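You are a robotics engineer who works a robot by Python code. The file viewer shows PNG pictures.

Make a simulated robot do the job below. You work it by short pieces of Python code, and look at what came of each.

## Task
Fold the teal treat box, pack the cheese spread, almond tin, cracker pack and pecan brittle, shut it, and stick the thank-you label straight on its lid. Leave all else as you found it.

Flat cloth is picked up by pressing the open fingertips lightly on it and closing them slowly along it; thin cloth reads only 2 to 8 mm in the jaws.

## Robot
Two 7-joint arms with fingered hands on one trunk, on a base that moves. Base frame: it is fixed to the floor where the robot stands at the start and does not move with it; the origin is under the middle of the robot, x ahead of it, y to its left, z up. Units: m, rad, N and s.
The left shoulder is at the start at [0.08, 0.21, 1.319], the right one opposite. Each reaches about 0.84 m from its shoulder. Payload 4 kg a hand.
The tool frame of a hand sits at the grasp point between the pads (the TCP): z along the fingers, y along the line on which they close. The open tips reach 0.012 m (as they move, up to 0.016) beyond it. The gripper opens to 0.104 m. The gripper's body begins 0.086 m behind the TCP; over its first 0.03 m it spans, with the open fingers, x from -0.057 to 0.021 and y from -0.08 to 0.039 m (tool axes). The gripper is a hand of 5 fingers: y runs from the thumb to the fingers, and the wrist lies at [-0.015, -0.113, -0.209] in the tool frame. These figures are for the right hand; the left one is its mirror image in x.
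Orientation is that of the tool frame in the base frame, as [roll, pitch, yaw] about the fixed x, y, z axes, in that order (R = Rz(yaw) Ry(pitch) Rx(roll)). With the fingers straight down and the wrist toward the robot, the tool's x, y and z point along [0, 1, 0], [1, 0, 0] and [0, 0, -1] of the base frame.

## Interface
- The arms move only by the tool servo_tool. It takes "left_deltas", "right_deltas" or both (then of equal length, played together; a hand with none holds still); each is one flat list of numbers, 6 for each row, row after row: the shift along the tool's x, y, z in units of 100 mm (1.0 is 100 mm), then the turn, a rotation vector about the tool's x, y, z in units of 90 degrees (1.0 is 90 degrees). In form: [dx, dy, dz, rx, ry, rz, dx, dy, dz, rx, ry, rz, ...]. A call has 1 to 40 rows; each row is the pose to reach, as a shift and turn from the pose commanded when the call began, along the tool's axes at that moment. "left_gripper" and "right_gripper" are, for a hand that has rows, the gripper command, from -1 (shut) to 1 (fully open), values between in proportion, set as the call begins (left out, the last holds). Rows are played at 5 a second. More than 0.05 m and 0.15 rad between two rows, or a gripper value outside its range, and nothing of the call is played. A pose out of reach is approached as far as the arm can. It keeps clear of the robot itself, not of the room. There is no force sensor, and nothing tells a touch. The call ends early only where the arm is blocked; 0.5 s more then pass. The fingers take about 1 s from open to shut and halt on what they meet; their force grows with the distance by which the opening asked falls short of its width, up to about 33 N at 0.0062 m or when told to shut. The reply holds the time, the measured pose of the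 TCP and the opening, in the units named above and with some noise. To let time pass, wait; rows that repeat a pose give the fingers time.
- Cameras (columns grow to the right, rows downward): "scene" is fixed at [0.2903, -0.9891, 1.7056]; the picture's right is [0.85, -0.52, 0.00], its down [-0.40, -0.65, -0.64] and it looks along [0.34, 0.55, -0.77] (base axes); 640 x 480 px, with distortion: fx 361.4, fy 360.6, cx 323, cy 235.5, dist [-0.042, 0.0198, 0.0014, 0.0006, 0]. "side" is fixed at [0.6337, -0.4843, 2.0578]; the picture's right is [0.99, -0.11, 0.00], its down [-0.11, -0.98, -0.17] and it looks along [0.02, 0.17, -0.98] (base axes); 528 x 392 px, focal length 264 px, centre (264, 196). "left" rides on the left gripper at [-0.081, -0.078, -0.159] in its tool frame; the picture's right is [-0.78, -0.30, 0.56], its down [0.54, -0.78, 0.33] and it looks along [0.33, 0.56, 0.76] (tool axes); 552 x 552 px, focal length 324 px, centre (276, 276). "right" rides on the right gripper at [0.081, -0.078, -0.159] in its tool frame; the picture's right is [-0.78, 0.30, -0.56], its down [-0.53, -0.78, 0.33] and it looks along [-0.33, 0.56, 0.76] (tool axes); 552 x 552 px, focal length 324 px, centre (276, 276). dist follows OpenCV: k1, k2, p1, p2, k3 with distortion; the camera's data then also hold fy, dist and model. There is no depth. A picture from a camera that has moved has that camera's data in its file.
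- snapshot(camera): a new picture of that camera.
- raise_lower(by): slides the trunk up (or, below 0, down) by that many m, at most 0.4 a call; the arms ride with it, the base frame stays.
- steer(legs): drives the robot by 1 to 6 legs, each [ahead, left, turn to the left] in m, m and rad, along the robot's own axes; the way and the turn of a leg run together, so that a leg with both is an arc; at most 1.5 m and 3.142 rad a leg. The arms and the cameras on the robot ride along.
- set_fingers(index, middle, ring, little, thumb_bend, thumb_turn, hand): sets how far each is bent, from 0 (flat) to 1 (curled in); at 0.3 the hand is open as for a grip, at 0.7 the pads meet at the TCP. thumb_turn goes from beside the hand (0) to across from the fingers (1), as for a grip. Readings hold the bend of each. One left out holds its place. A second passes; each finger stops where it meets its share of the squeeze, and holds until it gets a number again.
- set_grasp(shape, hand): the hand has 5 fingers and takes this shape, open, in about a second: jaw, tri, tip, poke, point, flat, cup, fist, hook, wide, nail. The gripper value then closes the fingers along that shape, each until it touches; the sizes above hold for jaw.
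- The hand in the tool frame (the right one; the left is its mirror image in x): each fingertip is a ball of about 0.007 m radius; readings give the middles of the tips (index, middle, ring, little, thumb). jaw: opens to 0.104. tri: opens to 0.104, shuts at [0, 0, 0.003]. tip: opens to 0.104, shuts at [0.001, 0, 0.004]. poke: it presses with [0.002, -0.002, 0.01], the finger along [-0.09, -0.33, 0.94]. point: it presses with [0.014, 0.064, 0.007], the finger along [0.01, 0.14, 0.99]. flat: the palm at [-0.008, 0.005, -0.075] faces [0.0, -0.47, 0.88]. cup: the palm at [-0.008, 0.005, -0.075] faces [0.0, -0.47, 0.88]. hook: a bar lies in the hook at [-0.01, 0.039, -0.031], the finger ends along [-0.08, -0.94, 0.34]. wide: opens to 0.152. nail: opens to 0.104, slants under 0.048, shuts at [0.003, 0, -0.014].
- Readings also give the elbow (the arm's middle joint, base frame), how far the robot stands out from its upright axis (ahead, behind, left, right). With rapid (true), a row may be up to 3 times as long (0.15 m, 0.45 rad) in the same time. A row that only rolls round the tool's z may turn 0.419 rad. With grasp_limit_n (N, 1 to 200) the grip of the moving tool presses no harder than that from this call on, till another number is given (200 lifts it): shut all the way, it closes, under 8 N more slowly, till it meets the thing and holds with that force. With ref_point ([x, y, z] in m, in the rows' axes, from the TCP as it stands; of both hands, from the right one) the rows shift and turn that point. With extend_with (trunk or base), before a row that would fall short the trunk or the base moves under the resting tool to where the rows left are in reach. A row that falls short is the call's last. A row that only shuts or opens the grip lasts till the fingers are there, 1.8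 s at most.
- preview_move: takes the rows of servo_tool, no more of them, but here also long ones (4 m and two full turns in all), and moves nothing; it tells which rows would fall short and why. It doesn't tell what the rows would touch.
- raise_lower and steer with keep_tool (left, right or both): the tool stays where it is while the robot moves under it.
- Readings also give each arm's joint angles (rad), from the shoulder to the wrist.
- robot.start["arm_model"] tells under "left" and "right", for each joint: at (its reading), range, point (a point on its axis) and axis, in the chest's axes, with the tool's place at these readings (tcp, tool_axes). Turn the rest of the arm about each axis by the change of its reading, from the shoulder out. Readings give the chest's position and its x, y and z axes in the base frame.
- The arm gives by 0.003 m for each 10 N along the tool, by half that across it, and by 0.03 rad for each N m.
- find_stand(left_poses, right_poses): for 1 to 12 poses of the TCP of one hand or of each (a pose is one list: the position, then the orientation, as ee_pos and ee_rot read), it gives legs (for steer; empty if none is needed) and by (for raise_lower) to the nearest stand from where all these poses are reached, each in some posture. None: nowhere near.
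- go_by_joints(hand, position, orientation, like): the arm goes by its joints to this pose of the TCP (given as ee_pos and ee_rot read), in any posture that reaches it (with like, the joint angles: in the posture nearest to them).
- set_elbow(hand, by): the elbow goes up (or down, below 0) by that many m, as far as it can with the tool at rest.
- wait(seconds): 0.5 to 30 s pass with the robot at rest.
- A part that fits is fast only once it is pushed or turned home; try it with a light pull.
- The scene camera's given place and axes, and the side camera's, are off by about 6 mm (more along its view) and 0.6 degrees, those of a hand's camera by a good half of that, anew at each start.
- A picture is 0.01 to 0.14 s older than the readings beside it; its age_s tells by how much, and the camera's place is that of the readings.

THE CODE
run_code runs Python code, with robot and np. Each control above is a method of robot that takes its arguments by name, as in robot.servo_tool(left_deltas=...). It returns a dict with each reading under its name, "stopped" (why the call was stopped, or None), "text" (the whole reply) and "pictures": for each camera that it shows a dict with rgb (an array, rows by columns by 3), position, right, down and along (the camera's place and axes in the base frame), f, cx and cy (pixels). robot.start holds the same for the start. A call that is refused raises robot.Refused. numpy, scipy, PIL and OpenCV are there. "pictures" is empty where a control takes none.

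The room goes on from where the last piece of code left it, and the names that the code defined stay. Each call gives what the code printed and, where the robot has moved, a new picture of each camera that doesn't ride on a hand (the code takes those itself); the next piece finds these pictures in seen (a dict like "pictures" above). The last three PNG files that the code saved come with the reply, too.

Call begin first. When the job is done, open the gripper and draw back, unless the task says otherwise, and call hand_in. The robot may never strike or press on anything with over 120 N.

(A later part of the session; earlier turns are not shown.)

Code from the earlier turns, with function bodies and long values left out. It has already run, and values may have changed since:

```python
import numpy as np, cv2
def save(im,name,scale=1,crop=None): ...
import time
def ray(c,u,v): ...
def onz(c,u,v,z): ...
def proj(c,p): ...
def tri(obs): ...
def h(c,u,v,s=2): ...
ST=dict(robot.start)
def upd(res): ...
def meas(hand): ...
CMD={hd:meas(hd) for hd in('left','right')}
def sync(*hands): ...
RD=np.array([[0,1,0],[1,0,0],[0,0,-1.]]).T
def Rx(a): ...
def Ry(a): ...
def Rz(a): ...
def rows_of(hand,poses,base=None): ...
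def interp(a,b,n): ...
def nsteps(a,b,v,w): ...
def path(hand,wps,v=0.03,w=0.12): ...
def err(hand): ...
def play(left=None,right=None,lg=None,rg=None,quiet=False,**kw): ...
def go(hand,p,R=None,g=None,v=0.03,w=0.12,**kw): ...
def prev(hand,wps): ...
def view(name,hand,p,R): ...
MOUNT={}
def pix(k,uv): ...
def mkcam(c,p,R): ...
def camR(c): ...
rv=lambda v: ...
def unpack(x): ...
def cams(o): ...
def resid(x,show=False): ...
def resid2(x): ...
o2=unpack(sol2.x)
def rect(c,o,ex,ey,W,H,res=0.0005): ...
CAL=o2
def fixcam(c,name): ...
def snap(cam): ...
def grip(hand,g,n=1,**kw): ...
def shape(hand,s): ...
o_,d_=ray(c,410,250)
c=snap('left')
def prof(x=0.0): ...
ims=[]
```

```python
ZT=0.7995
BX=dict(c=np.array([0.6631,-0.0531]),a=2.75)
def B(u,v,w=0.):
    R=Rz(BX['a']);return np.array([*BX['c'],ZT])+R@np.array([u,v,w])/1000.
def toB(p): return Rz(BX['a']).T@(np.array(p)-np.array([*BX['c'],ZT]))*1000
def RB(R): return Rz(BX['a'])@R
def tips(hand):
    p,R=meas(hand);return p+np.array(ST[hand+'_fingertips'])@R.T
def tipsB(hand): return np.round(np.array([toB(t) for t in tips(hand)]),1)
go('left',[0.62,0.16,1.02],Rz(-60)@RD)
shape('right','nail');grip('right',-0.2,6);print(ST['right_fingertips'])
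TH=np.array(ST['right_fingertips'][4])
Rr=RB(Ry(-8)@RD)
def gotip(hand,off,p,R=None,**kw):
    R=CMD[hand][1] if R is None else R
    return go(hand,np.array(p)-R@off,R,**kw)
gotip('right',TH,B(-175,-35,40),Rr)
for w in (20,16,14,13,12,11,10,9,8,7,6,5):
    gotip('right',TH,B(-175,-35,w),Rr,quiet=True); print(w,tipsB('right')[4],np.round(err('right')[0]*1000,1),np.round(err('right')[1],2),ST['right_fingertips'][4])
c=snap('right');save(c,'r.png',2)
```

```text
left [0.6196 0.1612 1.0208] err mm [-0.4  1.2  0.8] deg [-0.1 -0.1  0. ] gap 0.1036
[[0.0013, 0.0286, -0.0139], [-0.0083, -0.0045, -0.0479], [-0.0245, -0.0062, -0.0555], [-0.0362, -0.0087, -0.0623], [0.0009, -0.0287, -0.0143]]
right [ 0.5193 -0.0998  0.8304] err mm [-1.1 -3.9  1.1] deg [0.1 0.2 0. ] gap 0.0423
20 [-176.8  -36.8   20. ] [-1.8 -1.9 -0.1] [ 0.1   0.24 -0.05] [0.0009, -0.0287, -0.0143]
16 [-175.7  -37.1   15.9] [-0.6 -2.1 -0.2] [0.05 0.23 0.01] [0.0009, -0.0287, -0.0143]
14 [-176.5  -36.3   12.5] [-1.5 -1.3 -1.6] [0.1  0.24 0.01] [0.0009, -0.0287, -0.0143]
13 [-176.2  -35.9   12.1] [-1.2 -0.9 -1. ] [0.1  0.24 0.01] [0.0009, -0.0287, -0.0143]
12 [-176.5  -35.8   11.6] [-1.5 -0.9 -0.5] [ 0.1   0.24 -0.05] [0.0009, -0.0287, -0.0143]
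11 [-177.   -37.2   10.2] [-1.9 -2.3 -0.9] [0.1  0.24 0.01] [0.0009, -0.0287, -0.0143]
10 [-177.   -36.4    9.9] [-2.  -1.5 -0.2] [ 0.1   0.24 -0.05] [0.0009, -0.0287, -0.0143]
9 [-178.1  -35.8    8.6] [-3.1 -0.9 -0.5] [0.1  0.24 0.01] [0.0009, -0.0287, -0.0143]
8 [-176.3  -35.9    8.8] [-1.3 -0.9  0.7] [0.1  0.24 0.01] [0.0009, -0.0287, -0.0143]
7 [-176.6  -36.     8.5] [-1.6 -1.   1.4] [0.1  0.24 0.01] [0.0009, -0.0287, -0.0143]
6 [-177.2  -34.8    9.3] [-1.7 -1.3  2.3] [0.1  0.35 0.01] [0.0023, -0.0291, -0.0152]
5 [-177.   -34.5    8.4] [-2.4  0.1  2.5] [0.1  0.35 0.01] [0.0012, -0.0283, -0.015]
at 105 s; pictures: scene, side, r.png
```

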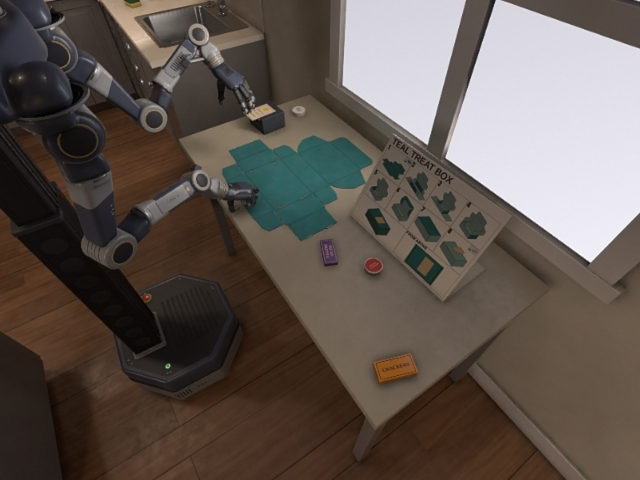

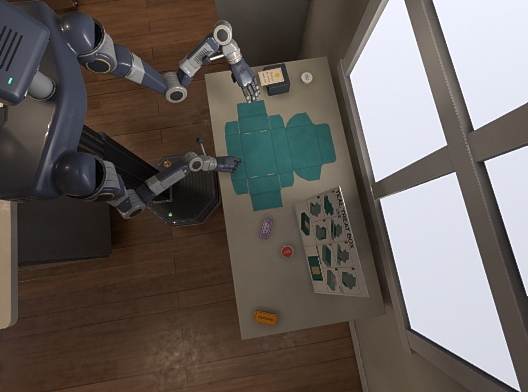

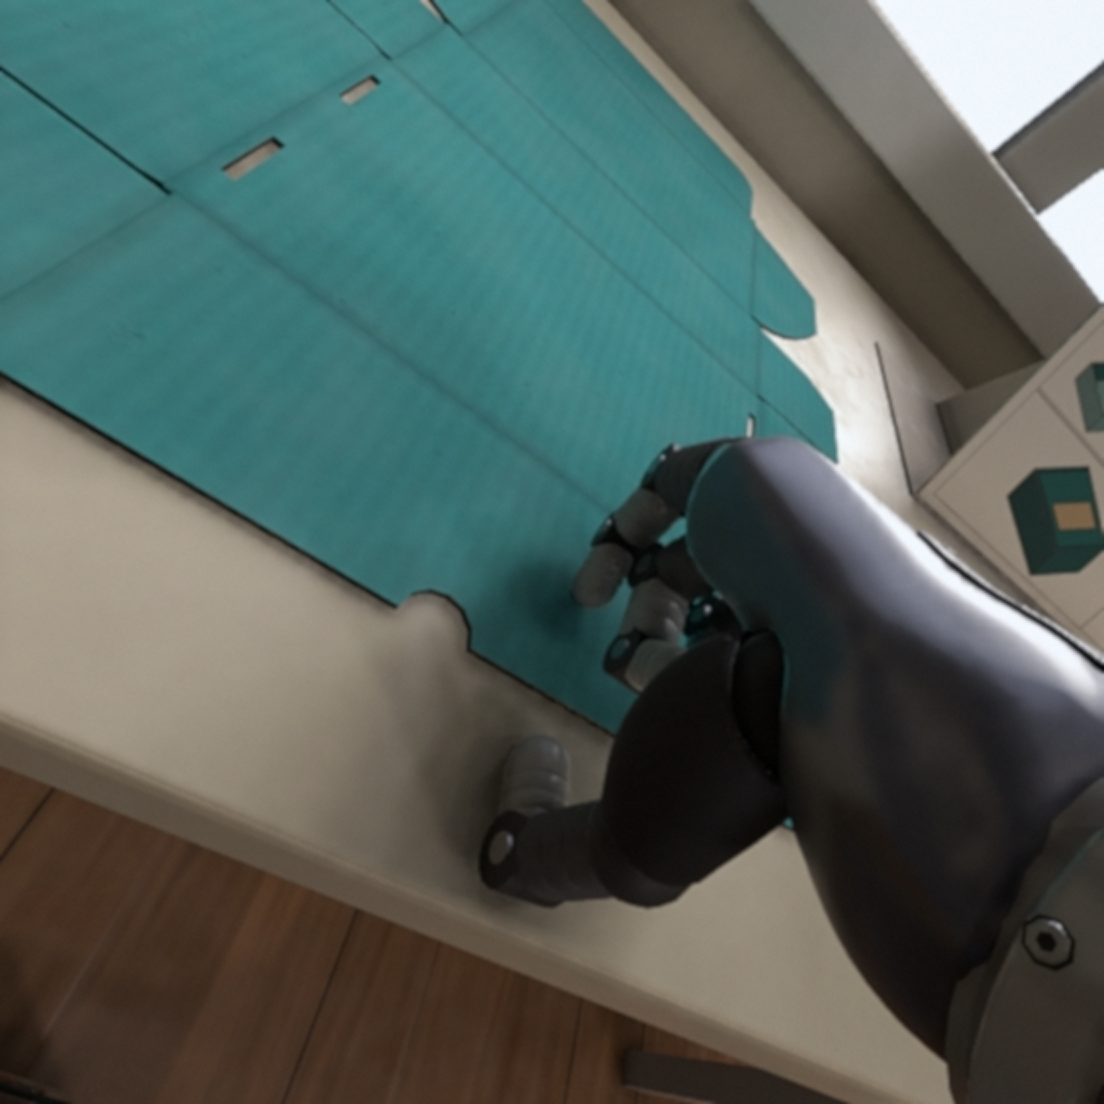

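```python
gotip('right',TH,B(-175,-55,20),RB(Ry(-4)@RD))
# ---- box model (blank frame, mm): name:(parent,hinge point,outward dir,polygon in flat coords)
PAN={'base':(None,None,None,[(-76.5,-120),(77,-120),(77,120),(-76.5,120)]),
'F':('base',(-76,0),(-1,0),[(-76,-117.5),(-153.5,-117.5),(-153.5,117.5),(-76,117.5)]),
'K':('base',(77,0),(1,0),[(77,-117.5),(155.5,-117.5),(155.5,117.5),(77,117.5)]),
'lid':('K',(155.5,0),(1,0),[(155.5,-109.5),(305,-109.5),(305,109.5),(155.5,109.5)]),
'tuck':('lid',(305,0),(1,0),[(305,-104.5),(360,-104),(370,-99),(374,-90),(374,90),(370,99),(360,104),(305,104.5)])}
for s,n in((1,'L'),(-1,'R')):
    m=lambda pts:[(a,s*b) for a,b in pts]
    PAN['F'+n]=('F',(0,s*117),(0,s),m([(-79.5,117),(-79.5,186),(-82,189),(-136,189),(-149,163),(-151.5,117)]))
    PAN['K'+n]=('K',(0,s*117),(0,s),m([(80,117),(80,186),(83,189),(136,189),(149,163),(152,117)]))
    PAN['O'+n]=('base',(0,s*120),(0,s),m([(-77.5,120),(-77.5,199),(77.5,199),(77.5,120)]))
    PAN['S'+n]=('O'+n,(0,s*199),(0,s),m([(-73.5,199),(-73.5,205.5),(73.5,205.5),(73.5,199)]))
    PAN['I'+n]=('S'+n,(0,s*205.5),(0,s),m([(-73.5,205.5),(-70,280),(-55,280),(-53,284),(-28,284),(-26,280),(26,280),(28,284),(53,284),(55,280),(70,280),(73.5,205.5)]))
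    PAN['W'+n]=('lid',(0,s*109.5),(0,s),m([(158,109.5),(160,122),(168,137),(188,158),(219,178),(273.5,178),(297,109.5)]))
ANG={k:0. for k in PAN}
def panT(k,ang=None):
    ang=ang or ANG
    par,hp,d,_=PAN[k]
    if par is None: return np.eye(3),np.zeros(3)
    Rp,tp=panT(par,ang);ax=np.cross([d[0],d[1],0],[0,0,1]);R=rv(ax*np.radians(ang[k]));h_=np.array([hp[0],hp[1],1.])
    return Rp@R,tp+Rp@(h_-R@h_)
def panP(k,u,v,w=1.,ang=None):
    R,t=panT(k,ang);return R@np.array([u,v,w])+t
def over(c,scale=2,crop=None,gam=0.75,only=None,model=True,pts=None):
    im=cv2.resize(c['rgb'],None,fx=scale,fy=scale,interpolation=cv2.INTER_CUBIC)
    im=np.clip(255*(im/255.)**gam,0,255).astype(np.uint8).copy()
    def line(a,b,col):
        P_=np.linspace(a,b,12);ok=(P_-c['position'])@c['along']>0.03;q=proj(c,P_)*scale-0.5
        for i in range(11):
            if ok[i] and ok[i+1] and np.abs(q[i:i+2]).max()<5000: cv2.line(im,tuple((q[i]*16).astype(int)),tuple((q[i+1]*16).astype(int)),col,1,cv2.LINE_AA,4)
    if model:
      for k,(par,hp,d,poly) in PAN.items():
        if only and k not in only: continue
        W=[B(*panP(k,*q)) for q in poly]
        for a,b in zip(W,W[1:]+W[:1]): line(a,b,(255,230,0))
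    if pts is not None:
        for q in proj(c,pts)*scale-0.5: cv2.circle(im,(int(q[0]),int(q[1])),4,(255,0,0),1)
    if crop: im=im[crop[1]*scale:crop[3]*scale,crop[0]*scale:crop[2]*scale]
    return im
def look(cams=('left','right'),model=True,fixed=True):
    global LC
    LC={}
    for k in cams: LC[k]=snap(k); save(over(LC[k],model=model),k[0]+'.png')
    if fixed:
        LC['scene']=snap('scene');LC['side']=snap('side')
        a=over(LC['scene'],4,(200,90,400,260),model=model);b=over(LC['side'],5,(205,84,345,220),model=model)
        save(np.hstack([a,b]),'s.png')
shape('left','tip');grip('left',0.3,5);print(ST['left_fingertips'])
Rl=RB(Rz(-80)@RD)
go('left',B(45,62,40),Rl)
for w in (18,15,13,12,11,10,9):
    go('left',B(45,62,w),Rl,quiet=True); print(w,tipsB('left')[[0,4]].tolist(),np.round(err('left')[0]*1000,1),np.round(err('left')[1],2))
look()
```

```text
right [ 0.5182 -0.1164  0.806 ] err mm [-2.4 -0.5 -1.2] deg [-0.2  0.2  0. ] gap 0.0415
[[0.0004, 0.0408, 0.0042], [0.0091, -0.0037, -0.047], [0.0249, -0.0069, -0.056], [0.0355, -0.0082, -0.0618], [-0.0001, -0.0418, 0.0032]]
left [0.7052 0.0117 0.8425] err mm [0.1 0.7 3. ] deg [-0.2  0.1  0. ] gap 0.0682
18 [[51.3, 23.5, 15.5], [36.4, 104.7, 16.3]] [-1.3  1.5  1.6] [-0.2   0.19  0.03]
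15 [[51.6, 23.0, 13.0], [36.7, 104.3, 13.8]] [-1.   1.1  2.1] [-0.17  0.08  0.03]
13 [[51.4, 22.9, 11.0], [36.4, 104.1, 11.8]] [-1.2  0.9  2.1] [-0.14  0.2   0.08]
12 [[51.5, 22.4, 10.7], [36.5, 103.6, 11.5]] [-1.1  0.4  2.8] [-0.14  0.2   0.08]
11 [[52.1, 22.3, 10.6], [37.1, 103.6, 11.4]] [-0.5  0.4  3.7] [-0.2   0.19  0.08]
10 [[51.6, 23.8, 10.2], [37.6, 103.6, 11.1]] [-0.3  0.6  4.9] [-0.75  0.06 -0.03]
9 [[47.9, 42.1, 10.5], [41.6, 76.7, 11.6]] [ 0.8 -0.9  4.3] [-0.66 -0.09  0.14]
at 116 s; pictures: scene, side, l.png, r.png, s.png
```

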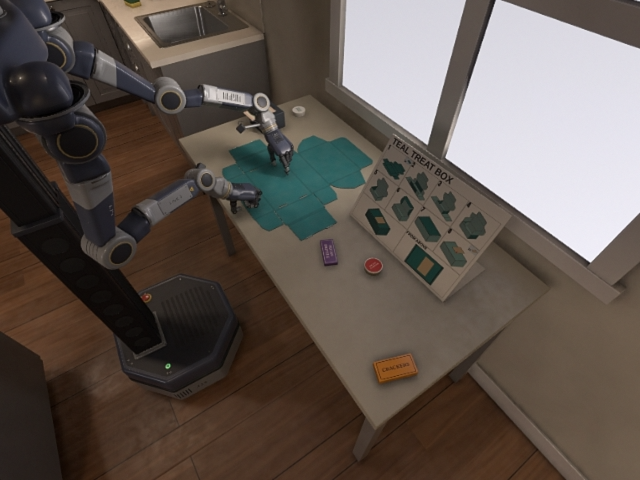

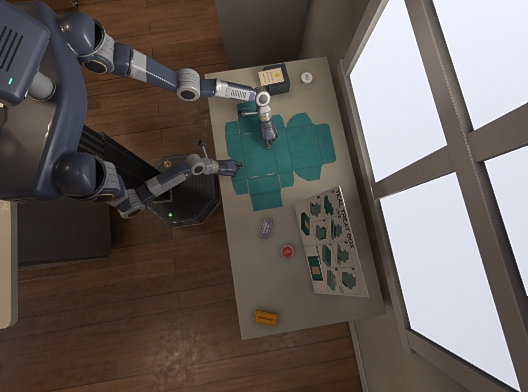

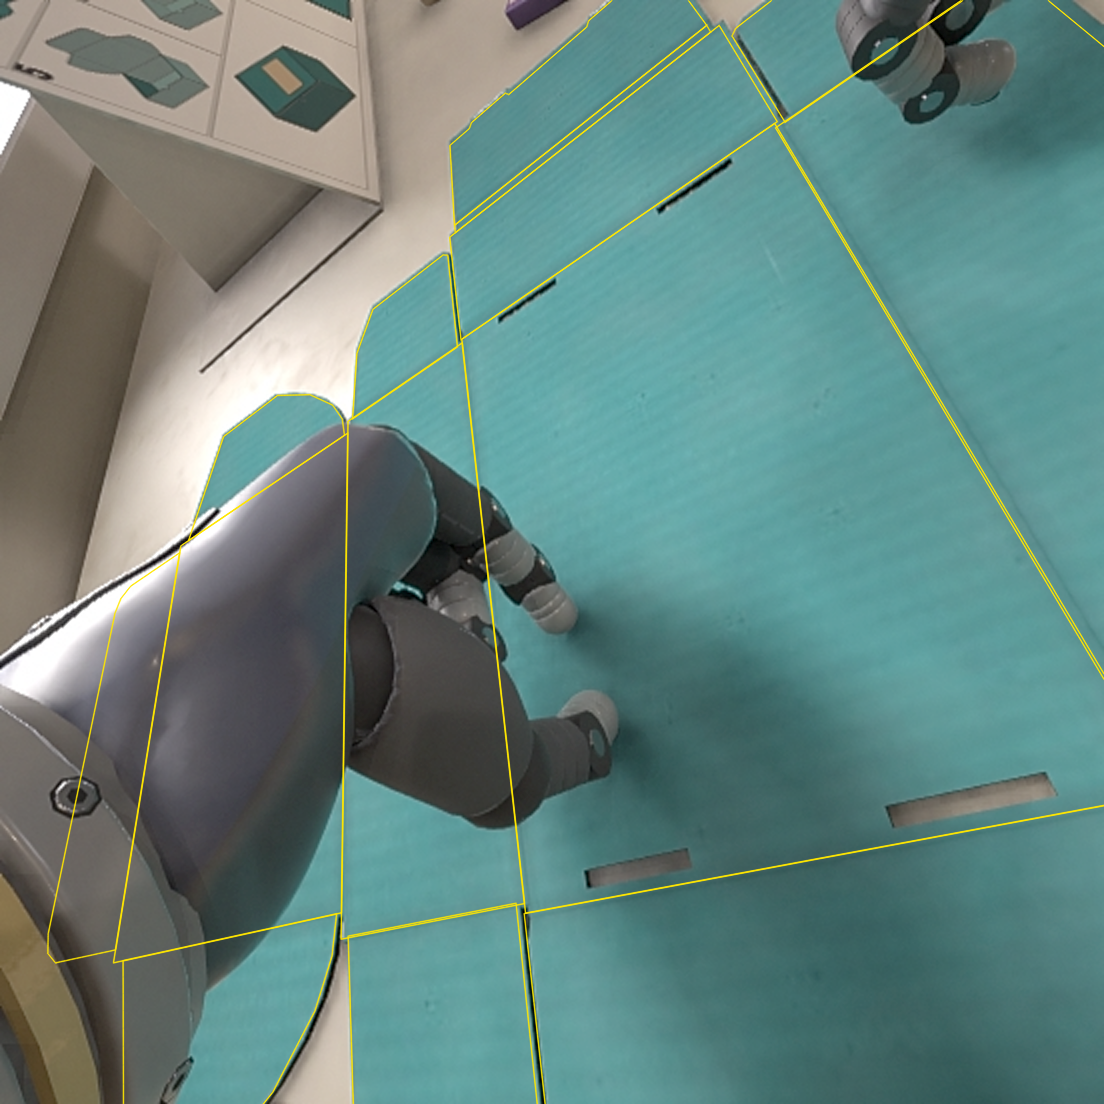

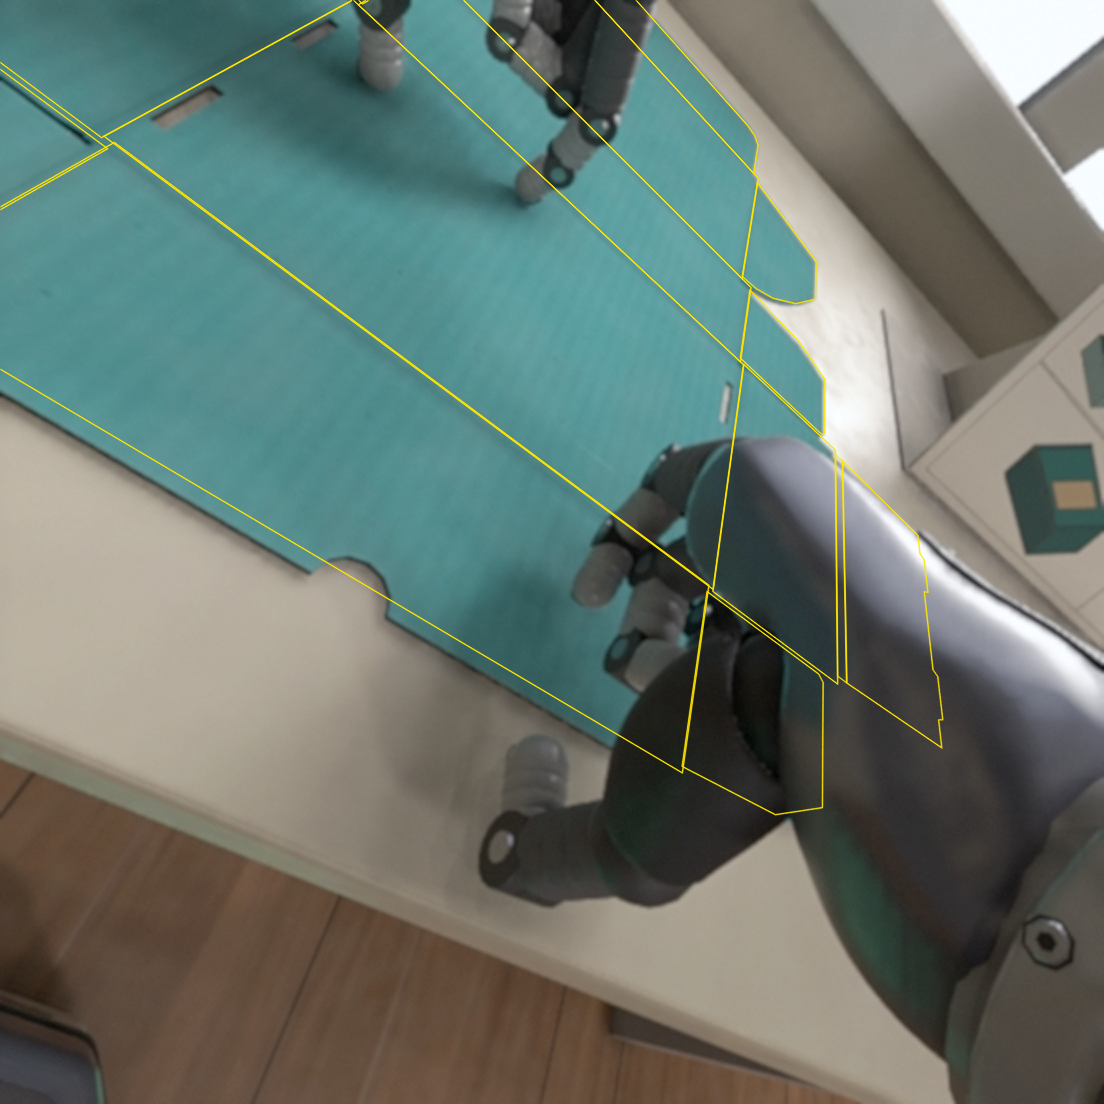

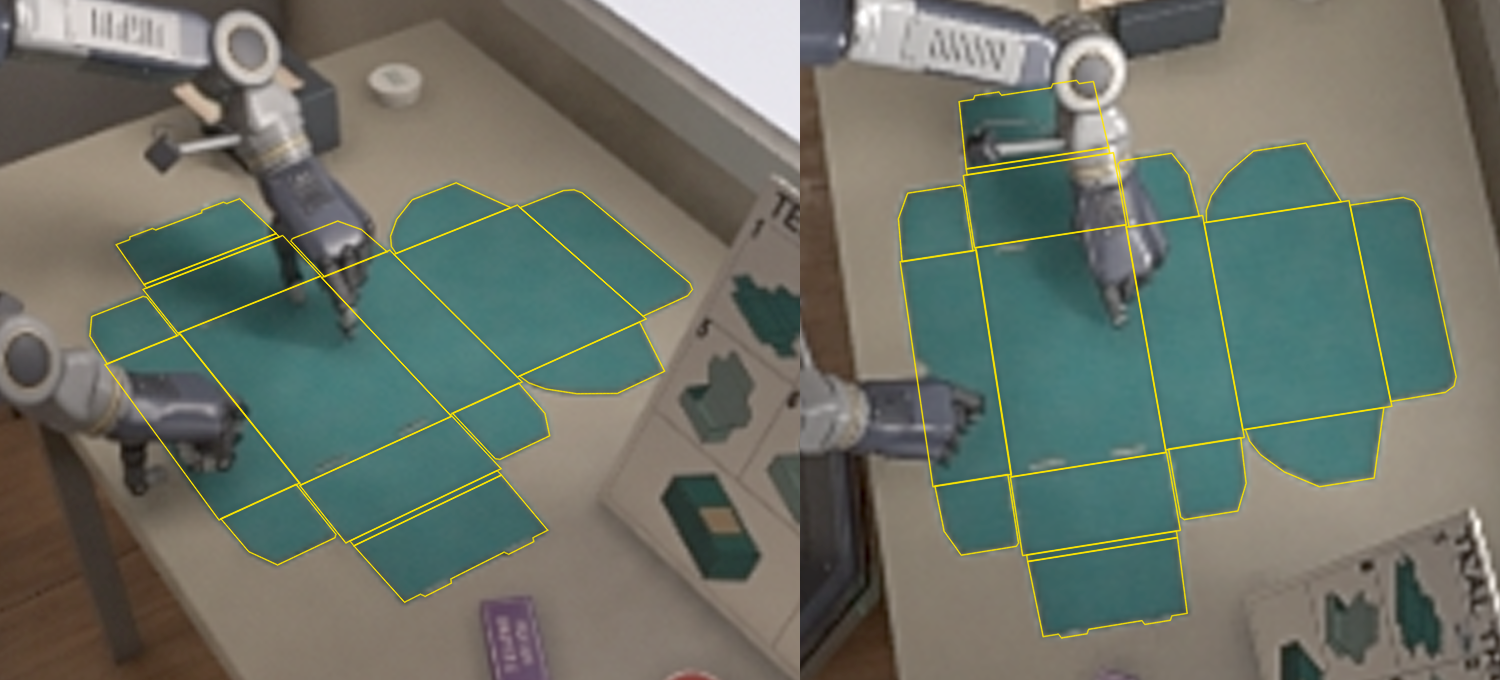

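```python
res=upd(robot.wait(seconds=1)); print(res['text']); print(tipsB('left'))
for uv in [(312,572),(387,617),(186,107),(315,33),(726,402)]:
    print('R',toB(onz(LC['right'],(uv[0]+.5)/2,(uv[1]+.5)/2,ZT+0.002)))
for uv in [(972,800),(638,868),(695,186),(527,300)]:
    print('L',toB(onz(LC['left'],(uv[0]+.5)/2,(uv[1]+.5)/2,ZT+0.002)))
```

```text
time_s: 117.5
left_ee_pos: [0.7056, 0.0112, 0.8125]
left_ee_rot: [3.128, 0.001, 0.225]
left_finger_gap: 0.0713
left_shape: tip
left_bend: [0.42, 0.93, 0.95, 0.96, 0.41, 0.99]
left_fingertips: [[0.0006, 0.0429, 0.0035], [0.0092, -0.0037, -0.0481], [0.0255, -0.0069, -0.0545], [0.0362, -0.0078, -0.0619], [0.0, -0.0482, 0.003]]
left_joint angles: [-0.077, 0.96, 0.101, 0.176, 0.646, -1.061, -1.639]
left_elbow: [0.4123, 0.1436, 1.131]
right_ee_pos: [0.5186, -0.1156, 0.8058]
right_ee_rot: [3.074, 0.003, 1.62]
right_finger_gap: 0.0417
right_shape: nail
right_bend: [0.63, 0.93, 0.95, 0.96, 0.42, 1.0]
right_fingertips: [[0.0013, 0.0286, -0.0139], [-0.0091, -0.0043, -0.0473], [-0.0245, -0.0062, -0.0555], [-0.0362, -0.0087, -0.0623], [0.0014, -0.0289, -0.014]]
right_joint angles: [-0.202, -0.129, -0.272, 1.573, -0.424, -0.819, 0.606]
right_elbow: [0.1245, -0.2726, 1.0199]
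trunk travel left (down, up): [-0.694, 0.146]
robot x, y, heading: [0.1012, -0.052, -0.004]
stands out: [0.672, 0.27, 0.28, 0.287]
chest position: [0.1019, -0.0476, 1.3192]
chest axes: [[1.0, 0.0019, -0.0015], [-0.0019, 1.0, -0.0002], [0.0015, 0.0002, 1.0]]
[[ 53.7  20.   10.1]
 [ 53.9  68.1  61. ]
 [ 69.3  74.2  67.4]
 [ 79.7  77.1  74.8]
 [ 37.1 109.6   9.3]]
R [-158.4859   13.5865    2.    ]
R [-158.8378   -8.4014    2.    ]
R [-46.2652 115.5977   2.    ]
R [ 35.3451 115.5979   2.    ]
R [  34.4436 -111.2068    2.    ]
L [-43.8156 114.5485   2.    ]
L [ 37.7735 114.5229   2.    ]
L [ -42.9542 -114.271     2.    ]
L [  38.4009 -114.7977    2.    ]
at 117 s; pictures: scene, side
```

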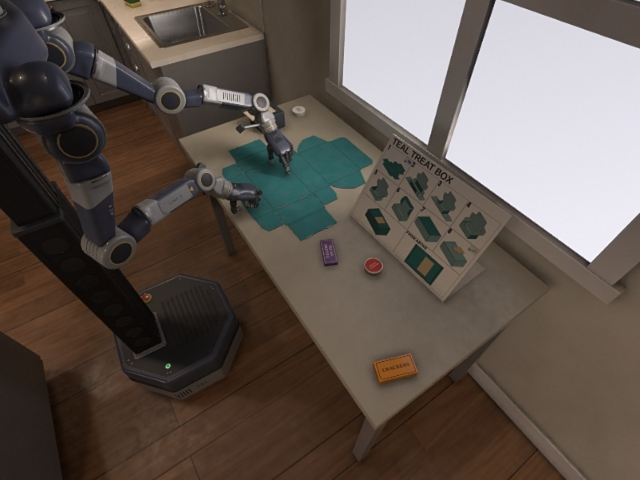

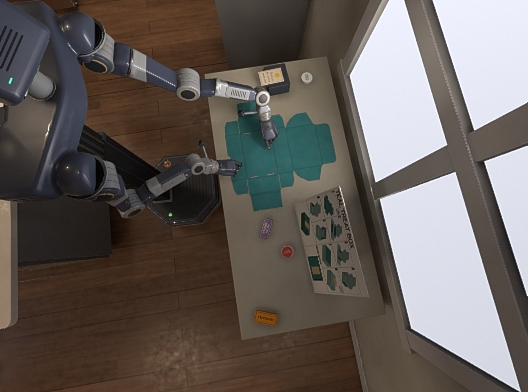

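```python
go('left',B(30,62,60),Rl); gotip('right',TH,B(-175,-55,50))
res=upd(robot.steer(legs=[[0.06,0,0]],keep_tool='both')); print(res['stopped'],ST['robot x, y, heading'],err('left'),err('right'))
res=upd(robot.raise_lower(by=-0.05,keep_tool='both')); print(res['stopped'],err('left'),err('right'))
print(ST['left_joint angles'],ST['right_joint angles'])
sync()
def fing(hand,**kw): return upd(robot.set_fingers(hand=hand,**kw))
fing('left',index=0.4,middle=0.4,ring=0.95,little=0.95,thumb_bend=0.4,thumb_turn=1.0);print(ST['left_fingertips'],ST['left_bend'])
for w in (25,16,13,12,11,10,9,8):
    go('left',B(45,60,w),Rl,quiet=True); print(w,tipsB('left')[[0,1,4]].tolist(),np.round(err('left')[0]*1000,1),np.round(err('left')[1],2))
for i in range(3):
    upd(robot.wait(seconds=0.7));print(tipsB('left')[[0,1,4]].tolist())
```

```text
left [0.6893 0.0102 0.8601] err mm [-0.8 -0.1  0.6] deg [-0.1  0.1  0.1] gap 0.0711
right [ 0.5181 -0.116   0.8363] err mm [-2.5 -0.1 -0.9] deg [-0.2  0.1  0. ] gap 0.0417
None [0.1564, -0.0487, 0.002] (array([-0.0032,  0.0012,  0.0025]), array([-0.0585,  0.1042,  0.0843])) (array([-0.0052, -0.0013, -0.0002]), array([-0.1151,  0.007 ,  0.1264]))
None (array([-0.0017,  0.0009,  0.0022]), array([-0.221 ,  0.3024,  0.0847])) (array([-0.0048, -0.0008, -0.0001]), array([-0.235 ,  0.1161,  0.0116]))
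[-0.12, 0.572, 0.059, 1.152, 0.586, -1.524, -1.248] [-0.237, -0.307, -0.342, 1.962, -0.482, -1.052, 0.592]
[[-0.0062, 0.0455, 0.0047], [0.0108, 0.0169, -0.015], [0.0241, -0.0149, -0.0537], [0.0358, -0.0136, -0.0602], [-0.0006, -0.0461, 0.0028]] [0.39, 0.73, 0.95, 0.95, 0.39, 0.99]
25 [[47.5, 12.5, 17.6], [61.8, 22.5, 22.9], [37.4, 104.9, 19.4]] [ 0.7 -1.6 -2.7] [ 0.03 -0.23  0.03]
16 [[47.1, 12.7, 10.0], [63.7, 16.3, 11.0], [37.1, 105.1, 11.8]] [ 0.3 -1.4 -1.3] [ 0.05 -0.34  0.03]
13 [[46.4, 13.4, 10.5], [64.0, 16.4, 12.0], [36.1, 105.8, 11.8]] [-0.6 -0.7  2. ] [-0.2  -0.57  0.14]
12 [[45.4, 13.7, 10.1], [62.5, 15.9, 10.7], [35.1, 106.0, 11.0]] [-1.6 -0.5  2.4] [-0.46 -0.69  0.2 ]
11 [[45.7, 13.2, 9.8], [62.8, 15.4, 10.4], [35.4, 105.5, 10.6]] [-1.3 -1.   3. ] [-0.49 -0.82  0.19]
10 [[46.5, 13.4, 10.5], [63.4, 16.2, 10.8], [36.3, 106.4, 10.3]] [-0.6 -0.1  4.1] [-0.91 -0.79  0.02]
9 [[48.0, 11.6, 11.5], [63.8, 12.7, 10.8], [36.5, 105.3, 10.4]] [ 0.7 -1.9  6.1] [-0.92 -1.03  0.31]
8 [[49.5, 13.7, 11.1], [66.2, 17.0, 12.4], [38.1, 106.2, 10.2]] [ 1.2 -0.6  6. ] [-0.73 -0.81  0.37]
[[46.7, 13.2, 10.7], [66.4, 16.8, 11.1], [37.8, 103.2, 11.4]]
[[48.0, 14.5, 9.7], [64.7, 16.8, 9.9], [37.9, 108.5, 9.8]]
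[[48.2, 13.9, 9.7], [65.1, 15.3, 12.0], [38.1, 108.5, 9.6]]
at 132 s; pictures: scene, side
```

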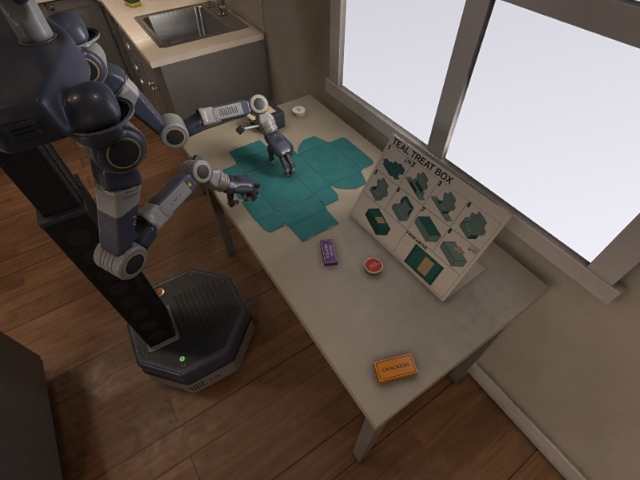

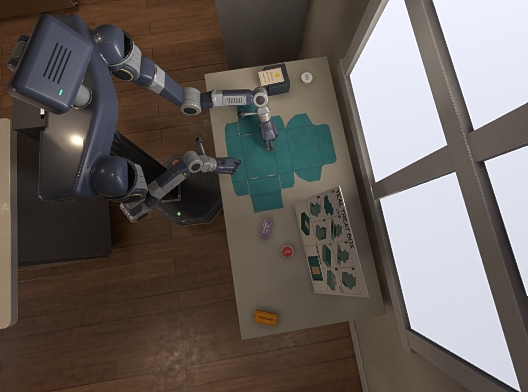

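```python
from scipy.optimize import minimize
def classes(c):
    a=cv2.GaussianBlur(c['rgb'],(0,0),0.6).astype(float)+1;r_,g_,b_=a[...,0],a[...,1],a[...,2]
    t=(g_-r_)/(g_+r_)
    teal=(t>0.10)&(g_>25)&((g_-b_)/(g_+b_)>-0.08)
    tab=(t<0.02)&((r_-b_)/(r_+b_)>0.035)&(r_>60)
    return teal*1.-tab*1.
def sil(c,ss=2):
    H,W=c['rgb'].shape[:2];m=np.zeros((H*ss,W*ss),np.uint8)
    for k,(par,hp,d,poly) in PAN.items():
        R,t=panT(k);Rb=Rz(BX['a'])
        for w in (0.3,1.9):
            Wp=(np.array([(a,b,w) for a,b in poly])@R.T+t)@Rb.T/1000+np.array([*BX['c'],ZT])
            if ((Wp-c['position'])@c['along']).min()<0.02: continue
            q=proj(c,Wp)*ss-0.5
            cv2.fillPoly(m,[np.round(q*16).astype(np.int32)],255,cv2.LINE_8,4)
    return cv2.resize(m,(W,H),interpolation=cv2.INTER_AREA)/255.
def getp(free): return np.array([BX['c'][0]*1000 if k=='x' else BX['c'][1]*1000 if k=='y' else BX['a'] if k=='a' else ANG[k] for k in free],float)
def setp(free,x):
    BX['c']=BX['c'].copy()
    for k,v in zip(free,x):
        if k=='x':BX['c'][0]=v/1000
        elif k=='y':BX['c'][1]=v/1000
        elif k=='a':BX['a']=v
        else: ANG[k]=v
def fitsil(cs,free=('x','y','a'),step=None):
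    cl=[classes(c) for c in cs];x0=getp(free)
    def f(x):
        setp(free,x);return -sum((sil(c)*k).sum() for c,k in zip(cs,cl))
    st=np.array([3 if k in'xy' else 1 if k=='a' else 8 for k in free]) if step is None else np.array(step)
    for it in range(2):
        s=minimize(f,x0,method='Nelder-Mead',options=dict(initial_simplex=np.vstack([x0,x0+np.diag(st)]),xatol=0.1,fatol=1,maxfev=150*len(free)));x0=s.x;st=st*0.5
    setp(free,s.x);print('fit',dict(zip(free,np.round(s.x,1).tolist())));return s.x
go('left',B(45,60,10),Rl)
look(fixed=False)
t0=time.time()
for k in('left','right'): fitsil([LC[k]])
fitsil([snap('scene'),snap('side')])
fitsil([LC['left'],LC['right']]);print(time.time()-t0)
save(over(LC['left']),'l.png');save(over(LC['right']),'r.png')
```

```text
left [0.7061 0.0073 0.8142] err mm [ 0.9 -1.7  4.7] deg [-0.6 -0.7  0.1] gap 0.0772
fit {'x': 663.0, 'y': -59.0, 'a': 3.0}
fit {'x': 657.5, 'y': -59.2, 'a': 3.1}
fit {'x': 664.3, 'y': -57.8, 'a': 3.2}
fit {'x': 657.7, 'y': -61.3, 'a': 3.1}
6.222282648086548
at 132 s; pictures: scene, side, l.png, r.png
```

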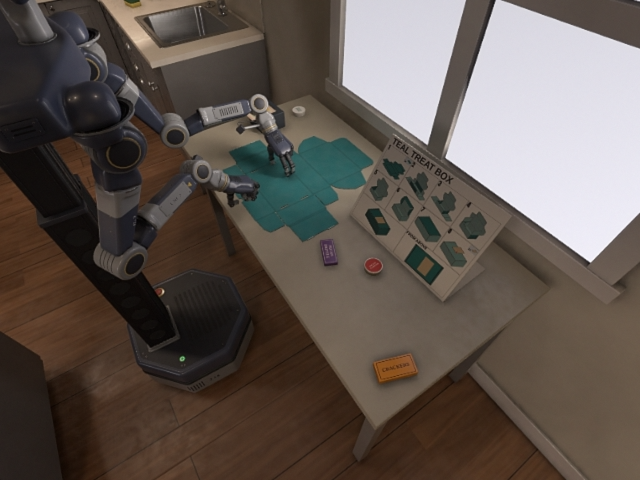

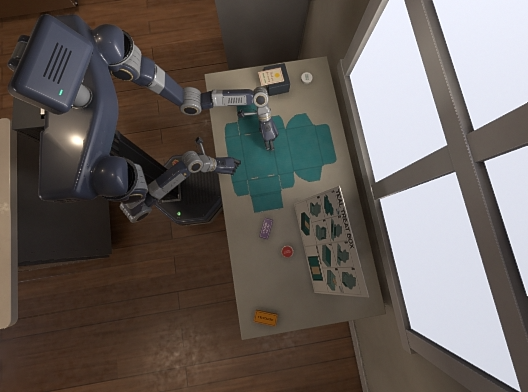

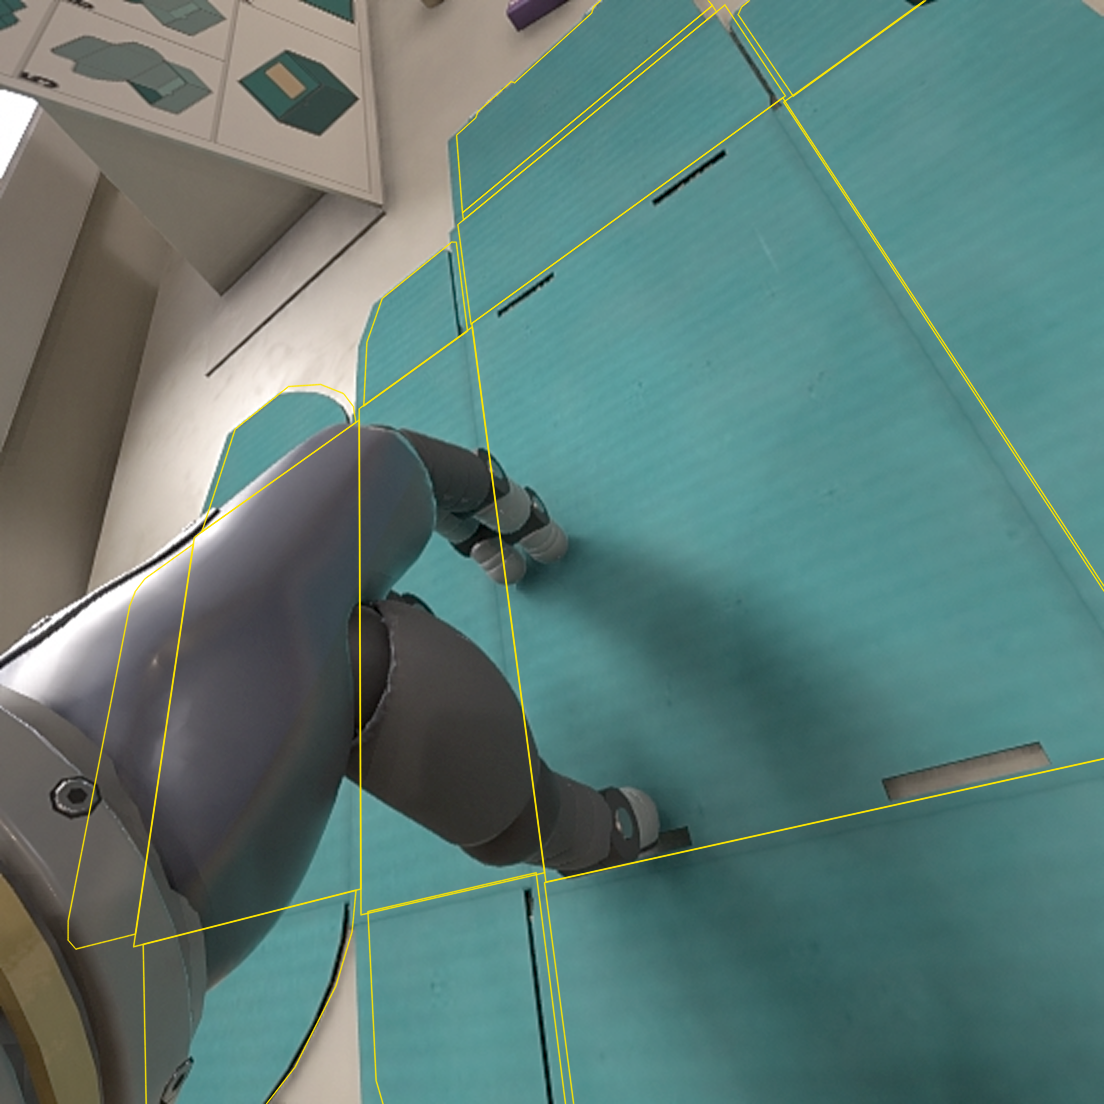

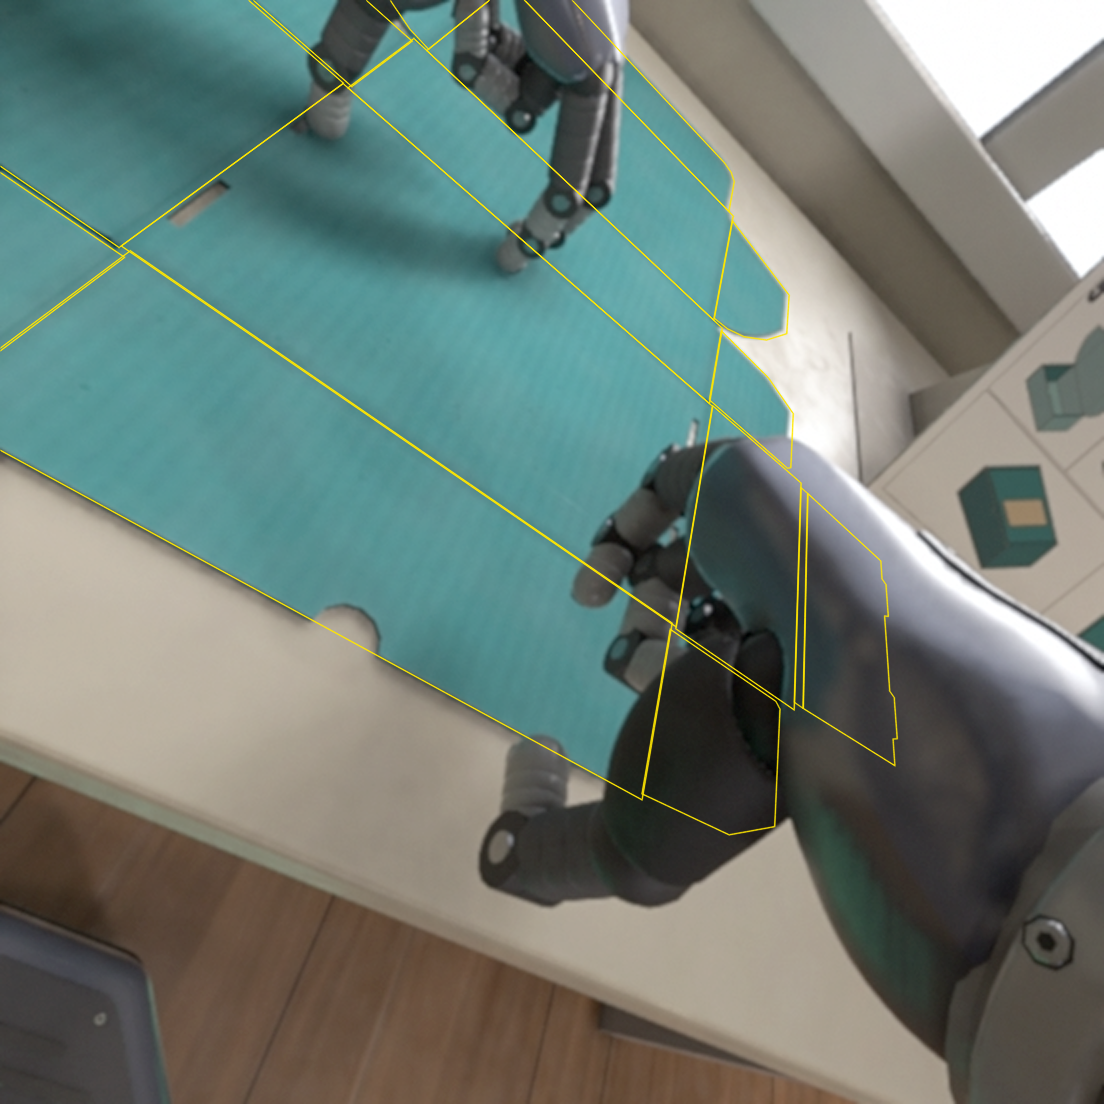

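```python
def drawtips(im,c,scale=2,off=(0,0)):
    for hd,col in(('left',(255,0,0)),('right',(255,0,255))):
        for t in tips(hd):
            z=(t-c['position'])@c['along']
            if z<0.03: continue
            q=proj(c,t)[0]*scale-0.5-np.array(off)*scale
            if np.abs(q).max()<5000: cv2.circle(im,(int(q[0]*16),int(q[1]*16)),int(0.007*c['f']/z*scale*16),col,1,cv2.LINE_AA,4)
    return im
a=drawtips(over(LC['left'],4,model=False),LC['left'],4)[900:1800,800:1500]
b=drawtips(over(LC['right'],4,model=False),LC['right'],4)
save(np.hstack([a,b[1000:1900,850:1450]]),'a.png');save(b[0:700,400:1400],'b.png')
```

```text
at 132 s; pictures: a.png, b.png
```

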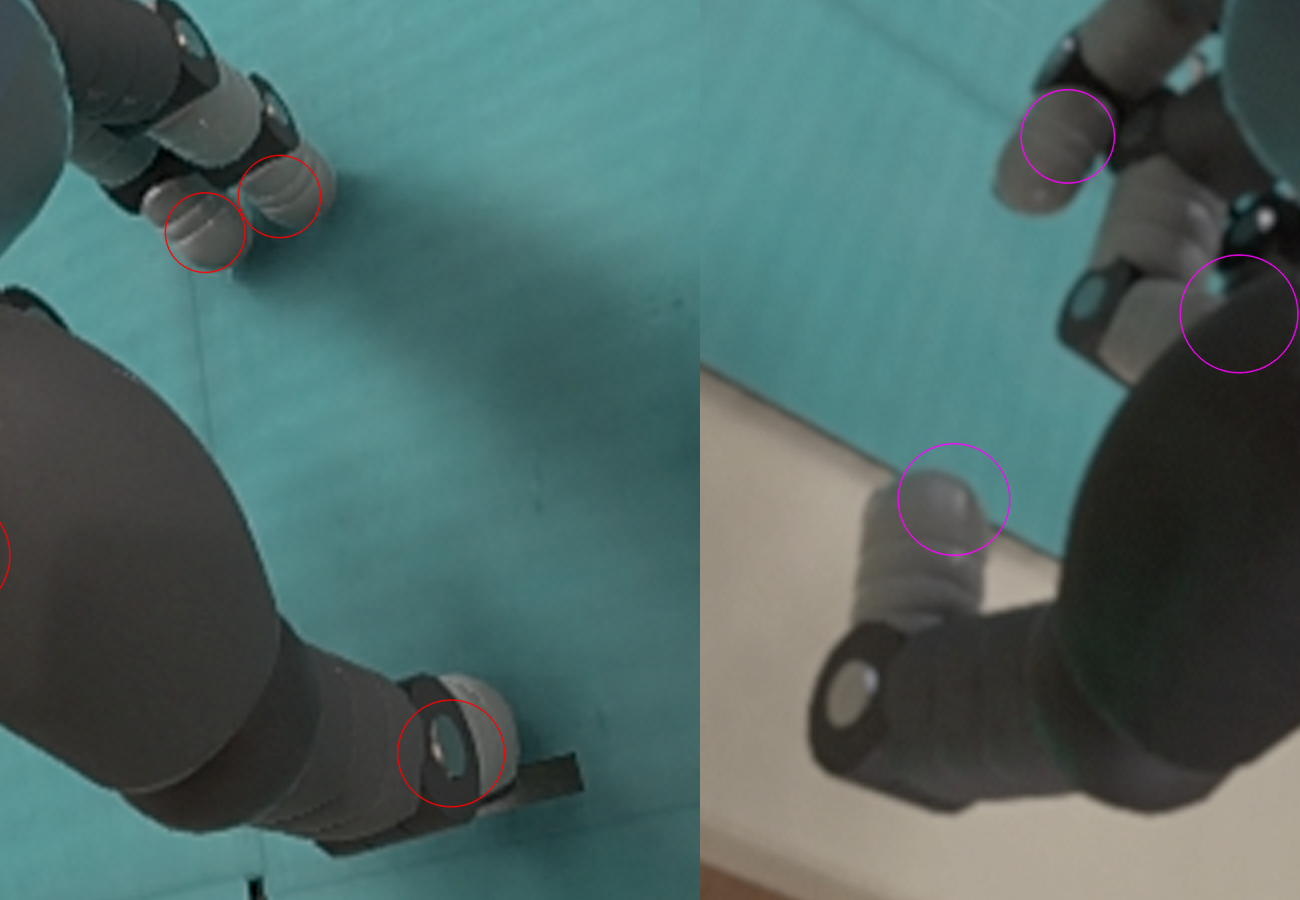

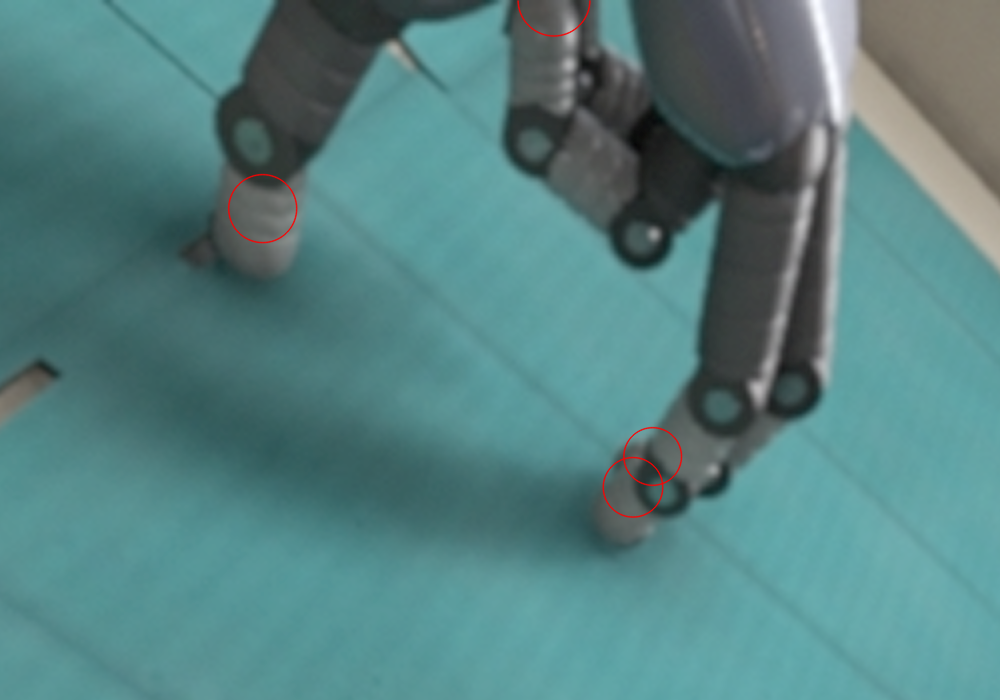

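```python
BX['c']=np.array([0.663,-0.059]);BX['a']=3.1
go('left',B(45,60,60),Rl,v=0.01); shape('left','jaw'); go('left',[0.55,0.28,1.0],Rz(-20)@RD)
go('right',[0.55,-0.15,0.90],RD); shape('right','jaw')
V2={}
def view2(name,hand,p,R):
    go(hand,p,R,quiet=True); upd(robot.wait(seconds=0.5)); c=upd(robot.snapshot(camera=hand))['pictures'][hand]; c['meas']=meas(hand); c['hand']=hand; c['tips']=np.array(ST[hand+'_fingertips']); V2[name]=c; return c
i=0
for p,R in [([0.55,-0.22,0.86],RD),([0.60,-0.25,0.90],Rz(-35)@RD),([0.65,-0.15,0.86],Rz(40)@RD),([0.68,-0.10,0.90],Rz(80)@RD),([0.70,-0.12,0.95],Rz(100)@Ry(10)@RD),([0.70,-0.15,0.88],Rz(20)@Ry(20)@RD),([0.62,-0.2,0.9],Rz(30)@Ry(-35)@RD),([0.60,-0.12,0.9],Rx(25)@RD),([0.58,-0.2,0.9],Rx(-20)@RD),([0.56,-0.05,0.95],Rz(10)@RD)]:
    view2('r%d'%i,'right',p,R);i+=1
go('right',[0.5,-0.40,1.0],Rz(10)@RD)
i=0
for p,R in [([0.55,0.12,0.87],RD),([0.58,0.14,0.92],Rz(30)@RD),([0.65,0.05,0.86],Rz(-40)@RD),([0.68,0.0,0.90],Rz(-80)@RD),([0.68,0.02,0.95],Rz(-100)@Ry(10)@RD),([0.70,0.05,0.88],Rz(-20)@Ry(20)@RD),([0.62,0.1,0.92],Rz(-30)@Ry(-35)@RD),([0.60,0.02,0.9],Rx(-25)@RD),([0.58,0.1,0.9],Rx(20)@RD),([0.56,-0.05,0.95],Rz(-10)@RD)]:
    view2('l%d'%i,'left',p,R);i+=1
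go('left',[0.5,0.28,1.0],Rz(-10)@RD)
for k in('scene','side'): V2[k]=robot.snapshot(camera=k)['pictures'][k]
ims=[cv2.resize(V2[k]['rgb'],(276,276)) for k in V2 if k[0] in 'lr']
save(np.vstack([np.hstack(ims[i*5:i*5+5]) for i in range(4)]),'a.png')
a=drawtips(over(fixcam(V2['l9'],'left'),4,model=False),fixcam(V2['l9'],'left'),4)
save(np.hstack([cv2.resize(V2['l9']['rgb'][220:470,200:360],None,fx=4,fy=4,interpolation=cv2.INTER_CUBIC),cv2.resize(V2['r0']['rgb'][230:480,195:355],None,fx=4,fy=4,interpolation=cv2.INTER_CUBIC)]),'b.png')
print(V2['l9']['tips'],V2['r0']['tips'])
```

```text
left [0.7036 0.0045 0.8579] err mm [-1.1  1.2 -1.6] deg [-0.  -0.3  0. ] gap 0.0783
left [0.5482 0.2831 0.9989] err mm [-1.8  3.1 -1.1] deg [ 0.1 -0.4 -0.1] gap 0.1033
right [ 0.5493 -0.1488  0.8994] err mm [-0.7  1.2 -0.6] deg [ 0.1 -0.3  0.1] gap 0.042
right [ 0.5019 -0.3987  0.9999] err mm [ 1.9  1.3 -0.1] deg [ 0.1 -0.1 -0.3] gap 0.103
left [0.5017 0.2782 0.9981] err mm [ 1.7 -1.8 -1.9] deg [ 0.3 -0.1 -0.1] gap 0.1033
[[-0.0059  0.0582  0.0027]
 [ 0.011   0.0589  0.0039]
 [ 0.0273  0.0583 -0.0001]
 [ 0.0414  0.054  -0.0168]
 [-0.0004 -0.0587  0.0023]] [[ 0.0054  0.0554  0.0042]
 [-0.0106  0.0593  0.0034]
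 [-0.0283  0.0589  0.0001]
 [-0.0429  0.0548 -0.0175]
 [ 0.0005 -0.0586  0.002 ]]
at 194 s; pictures: scene, side, a.png, b.png
```

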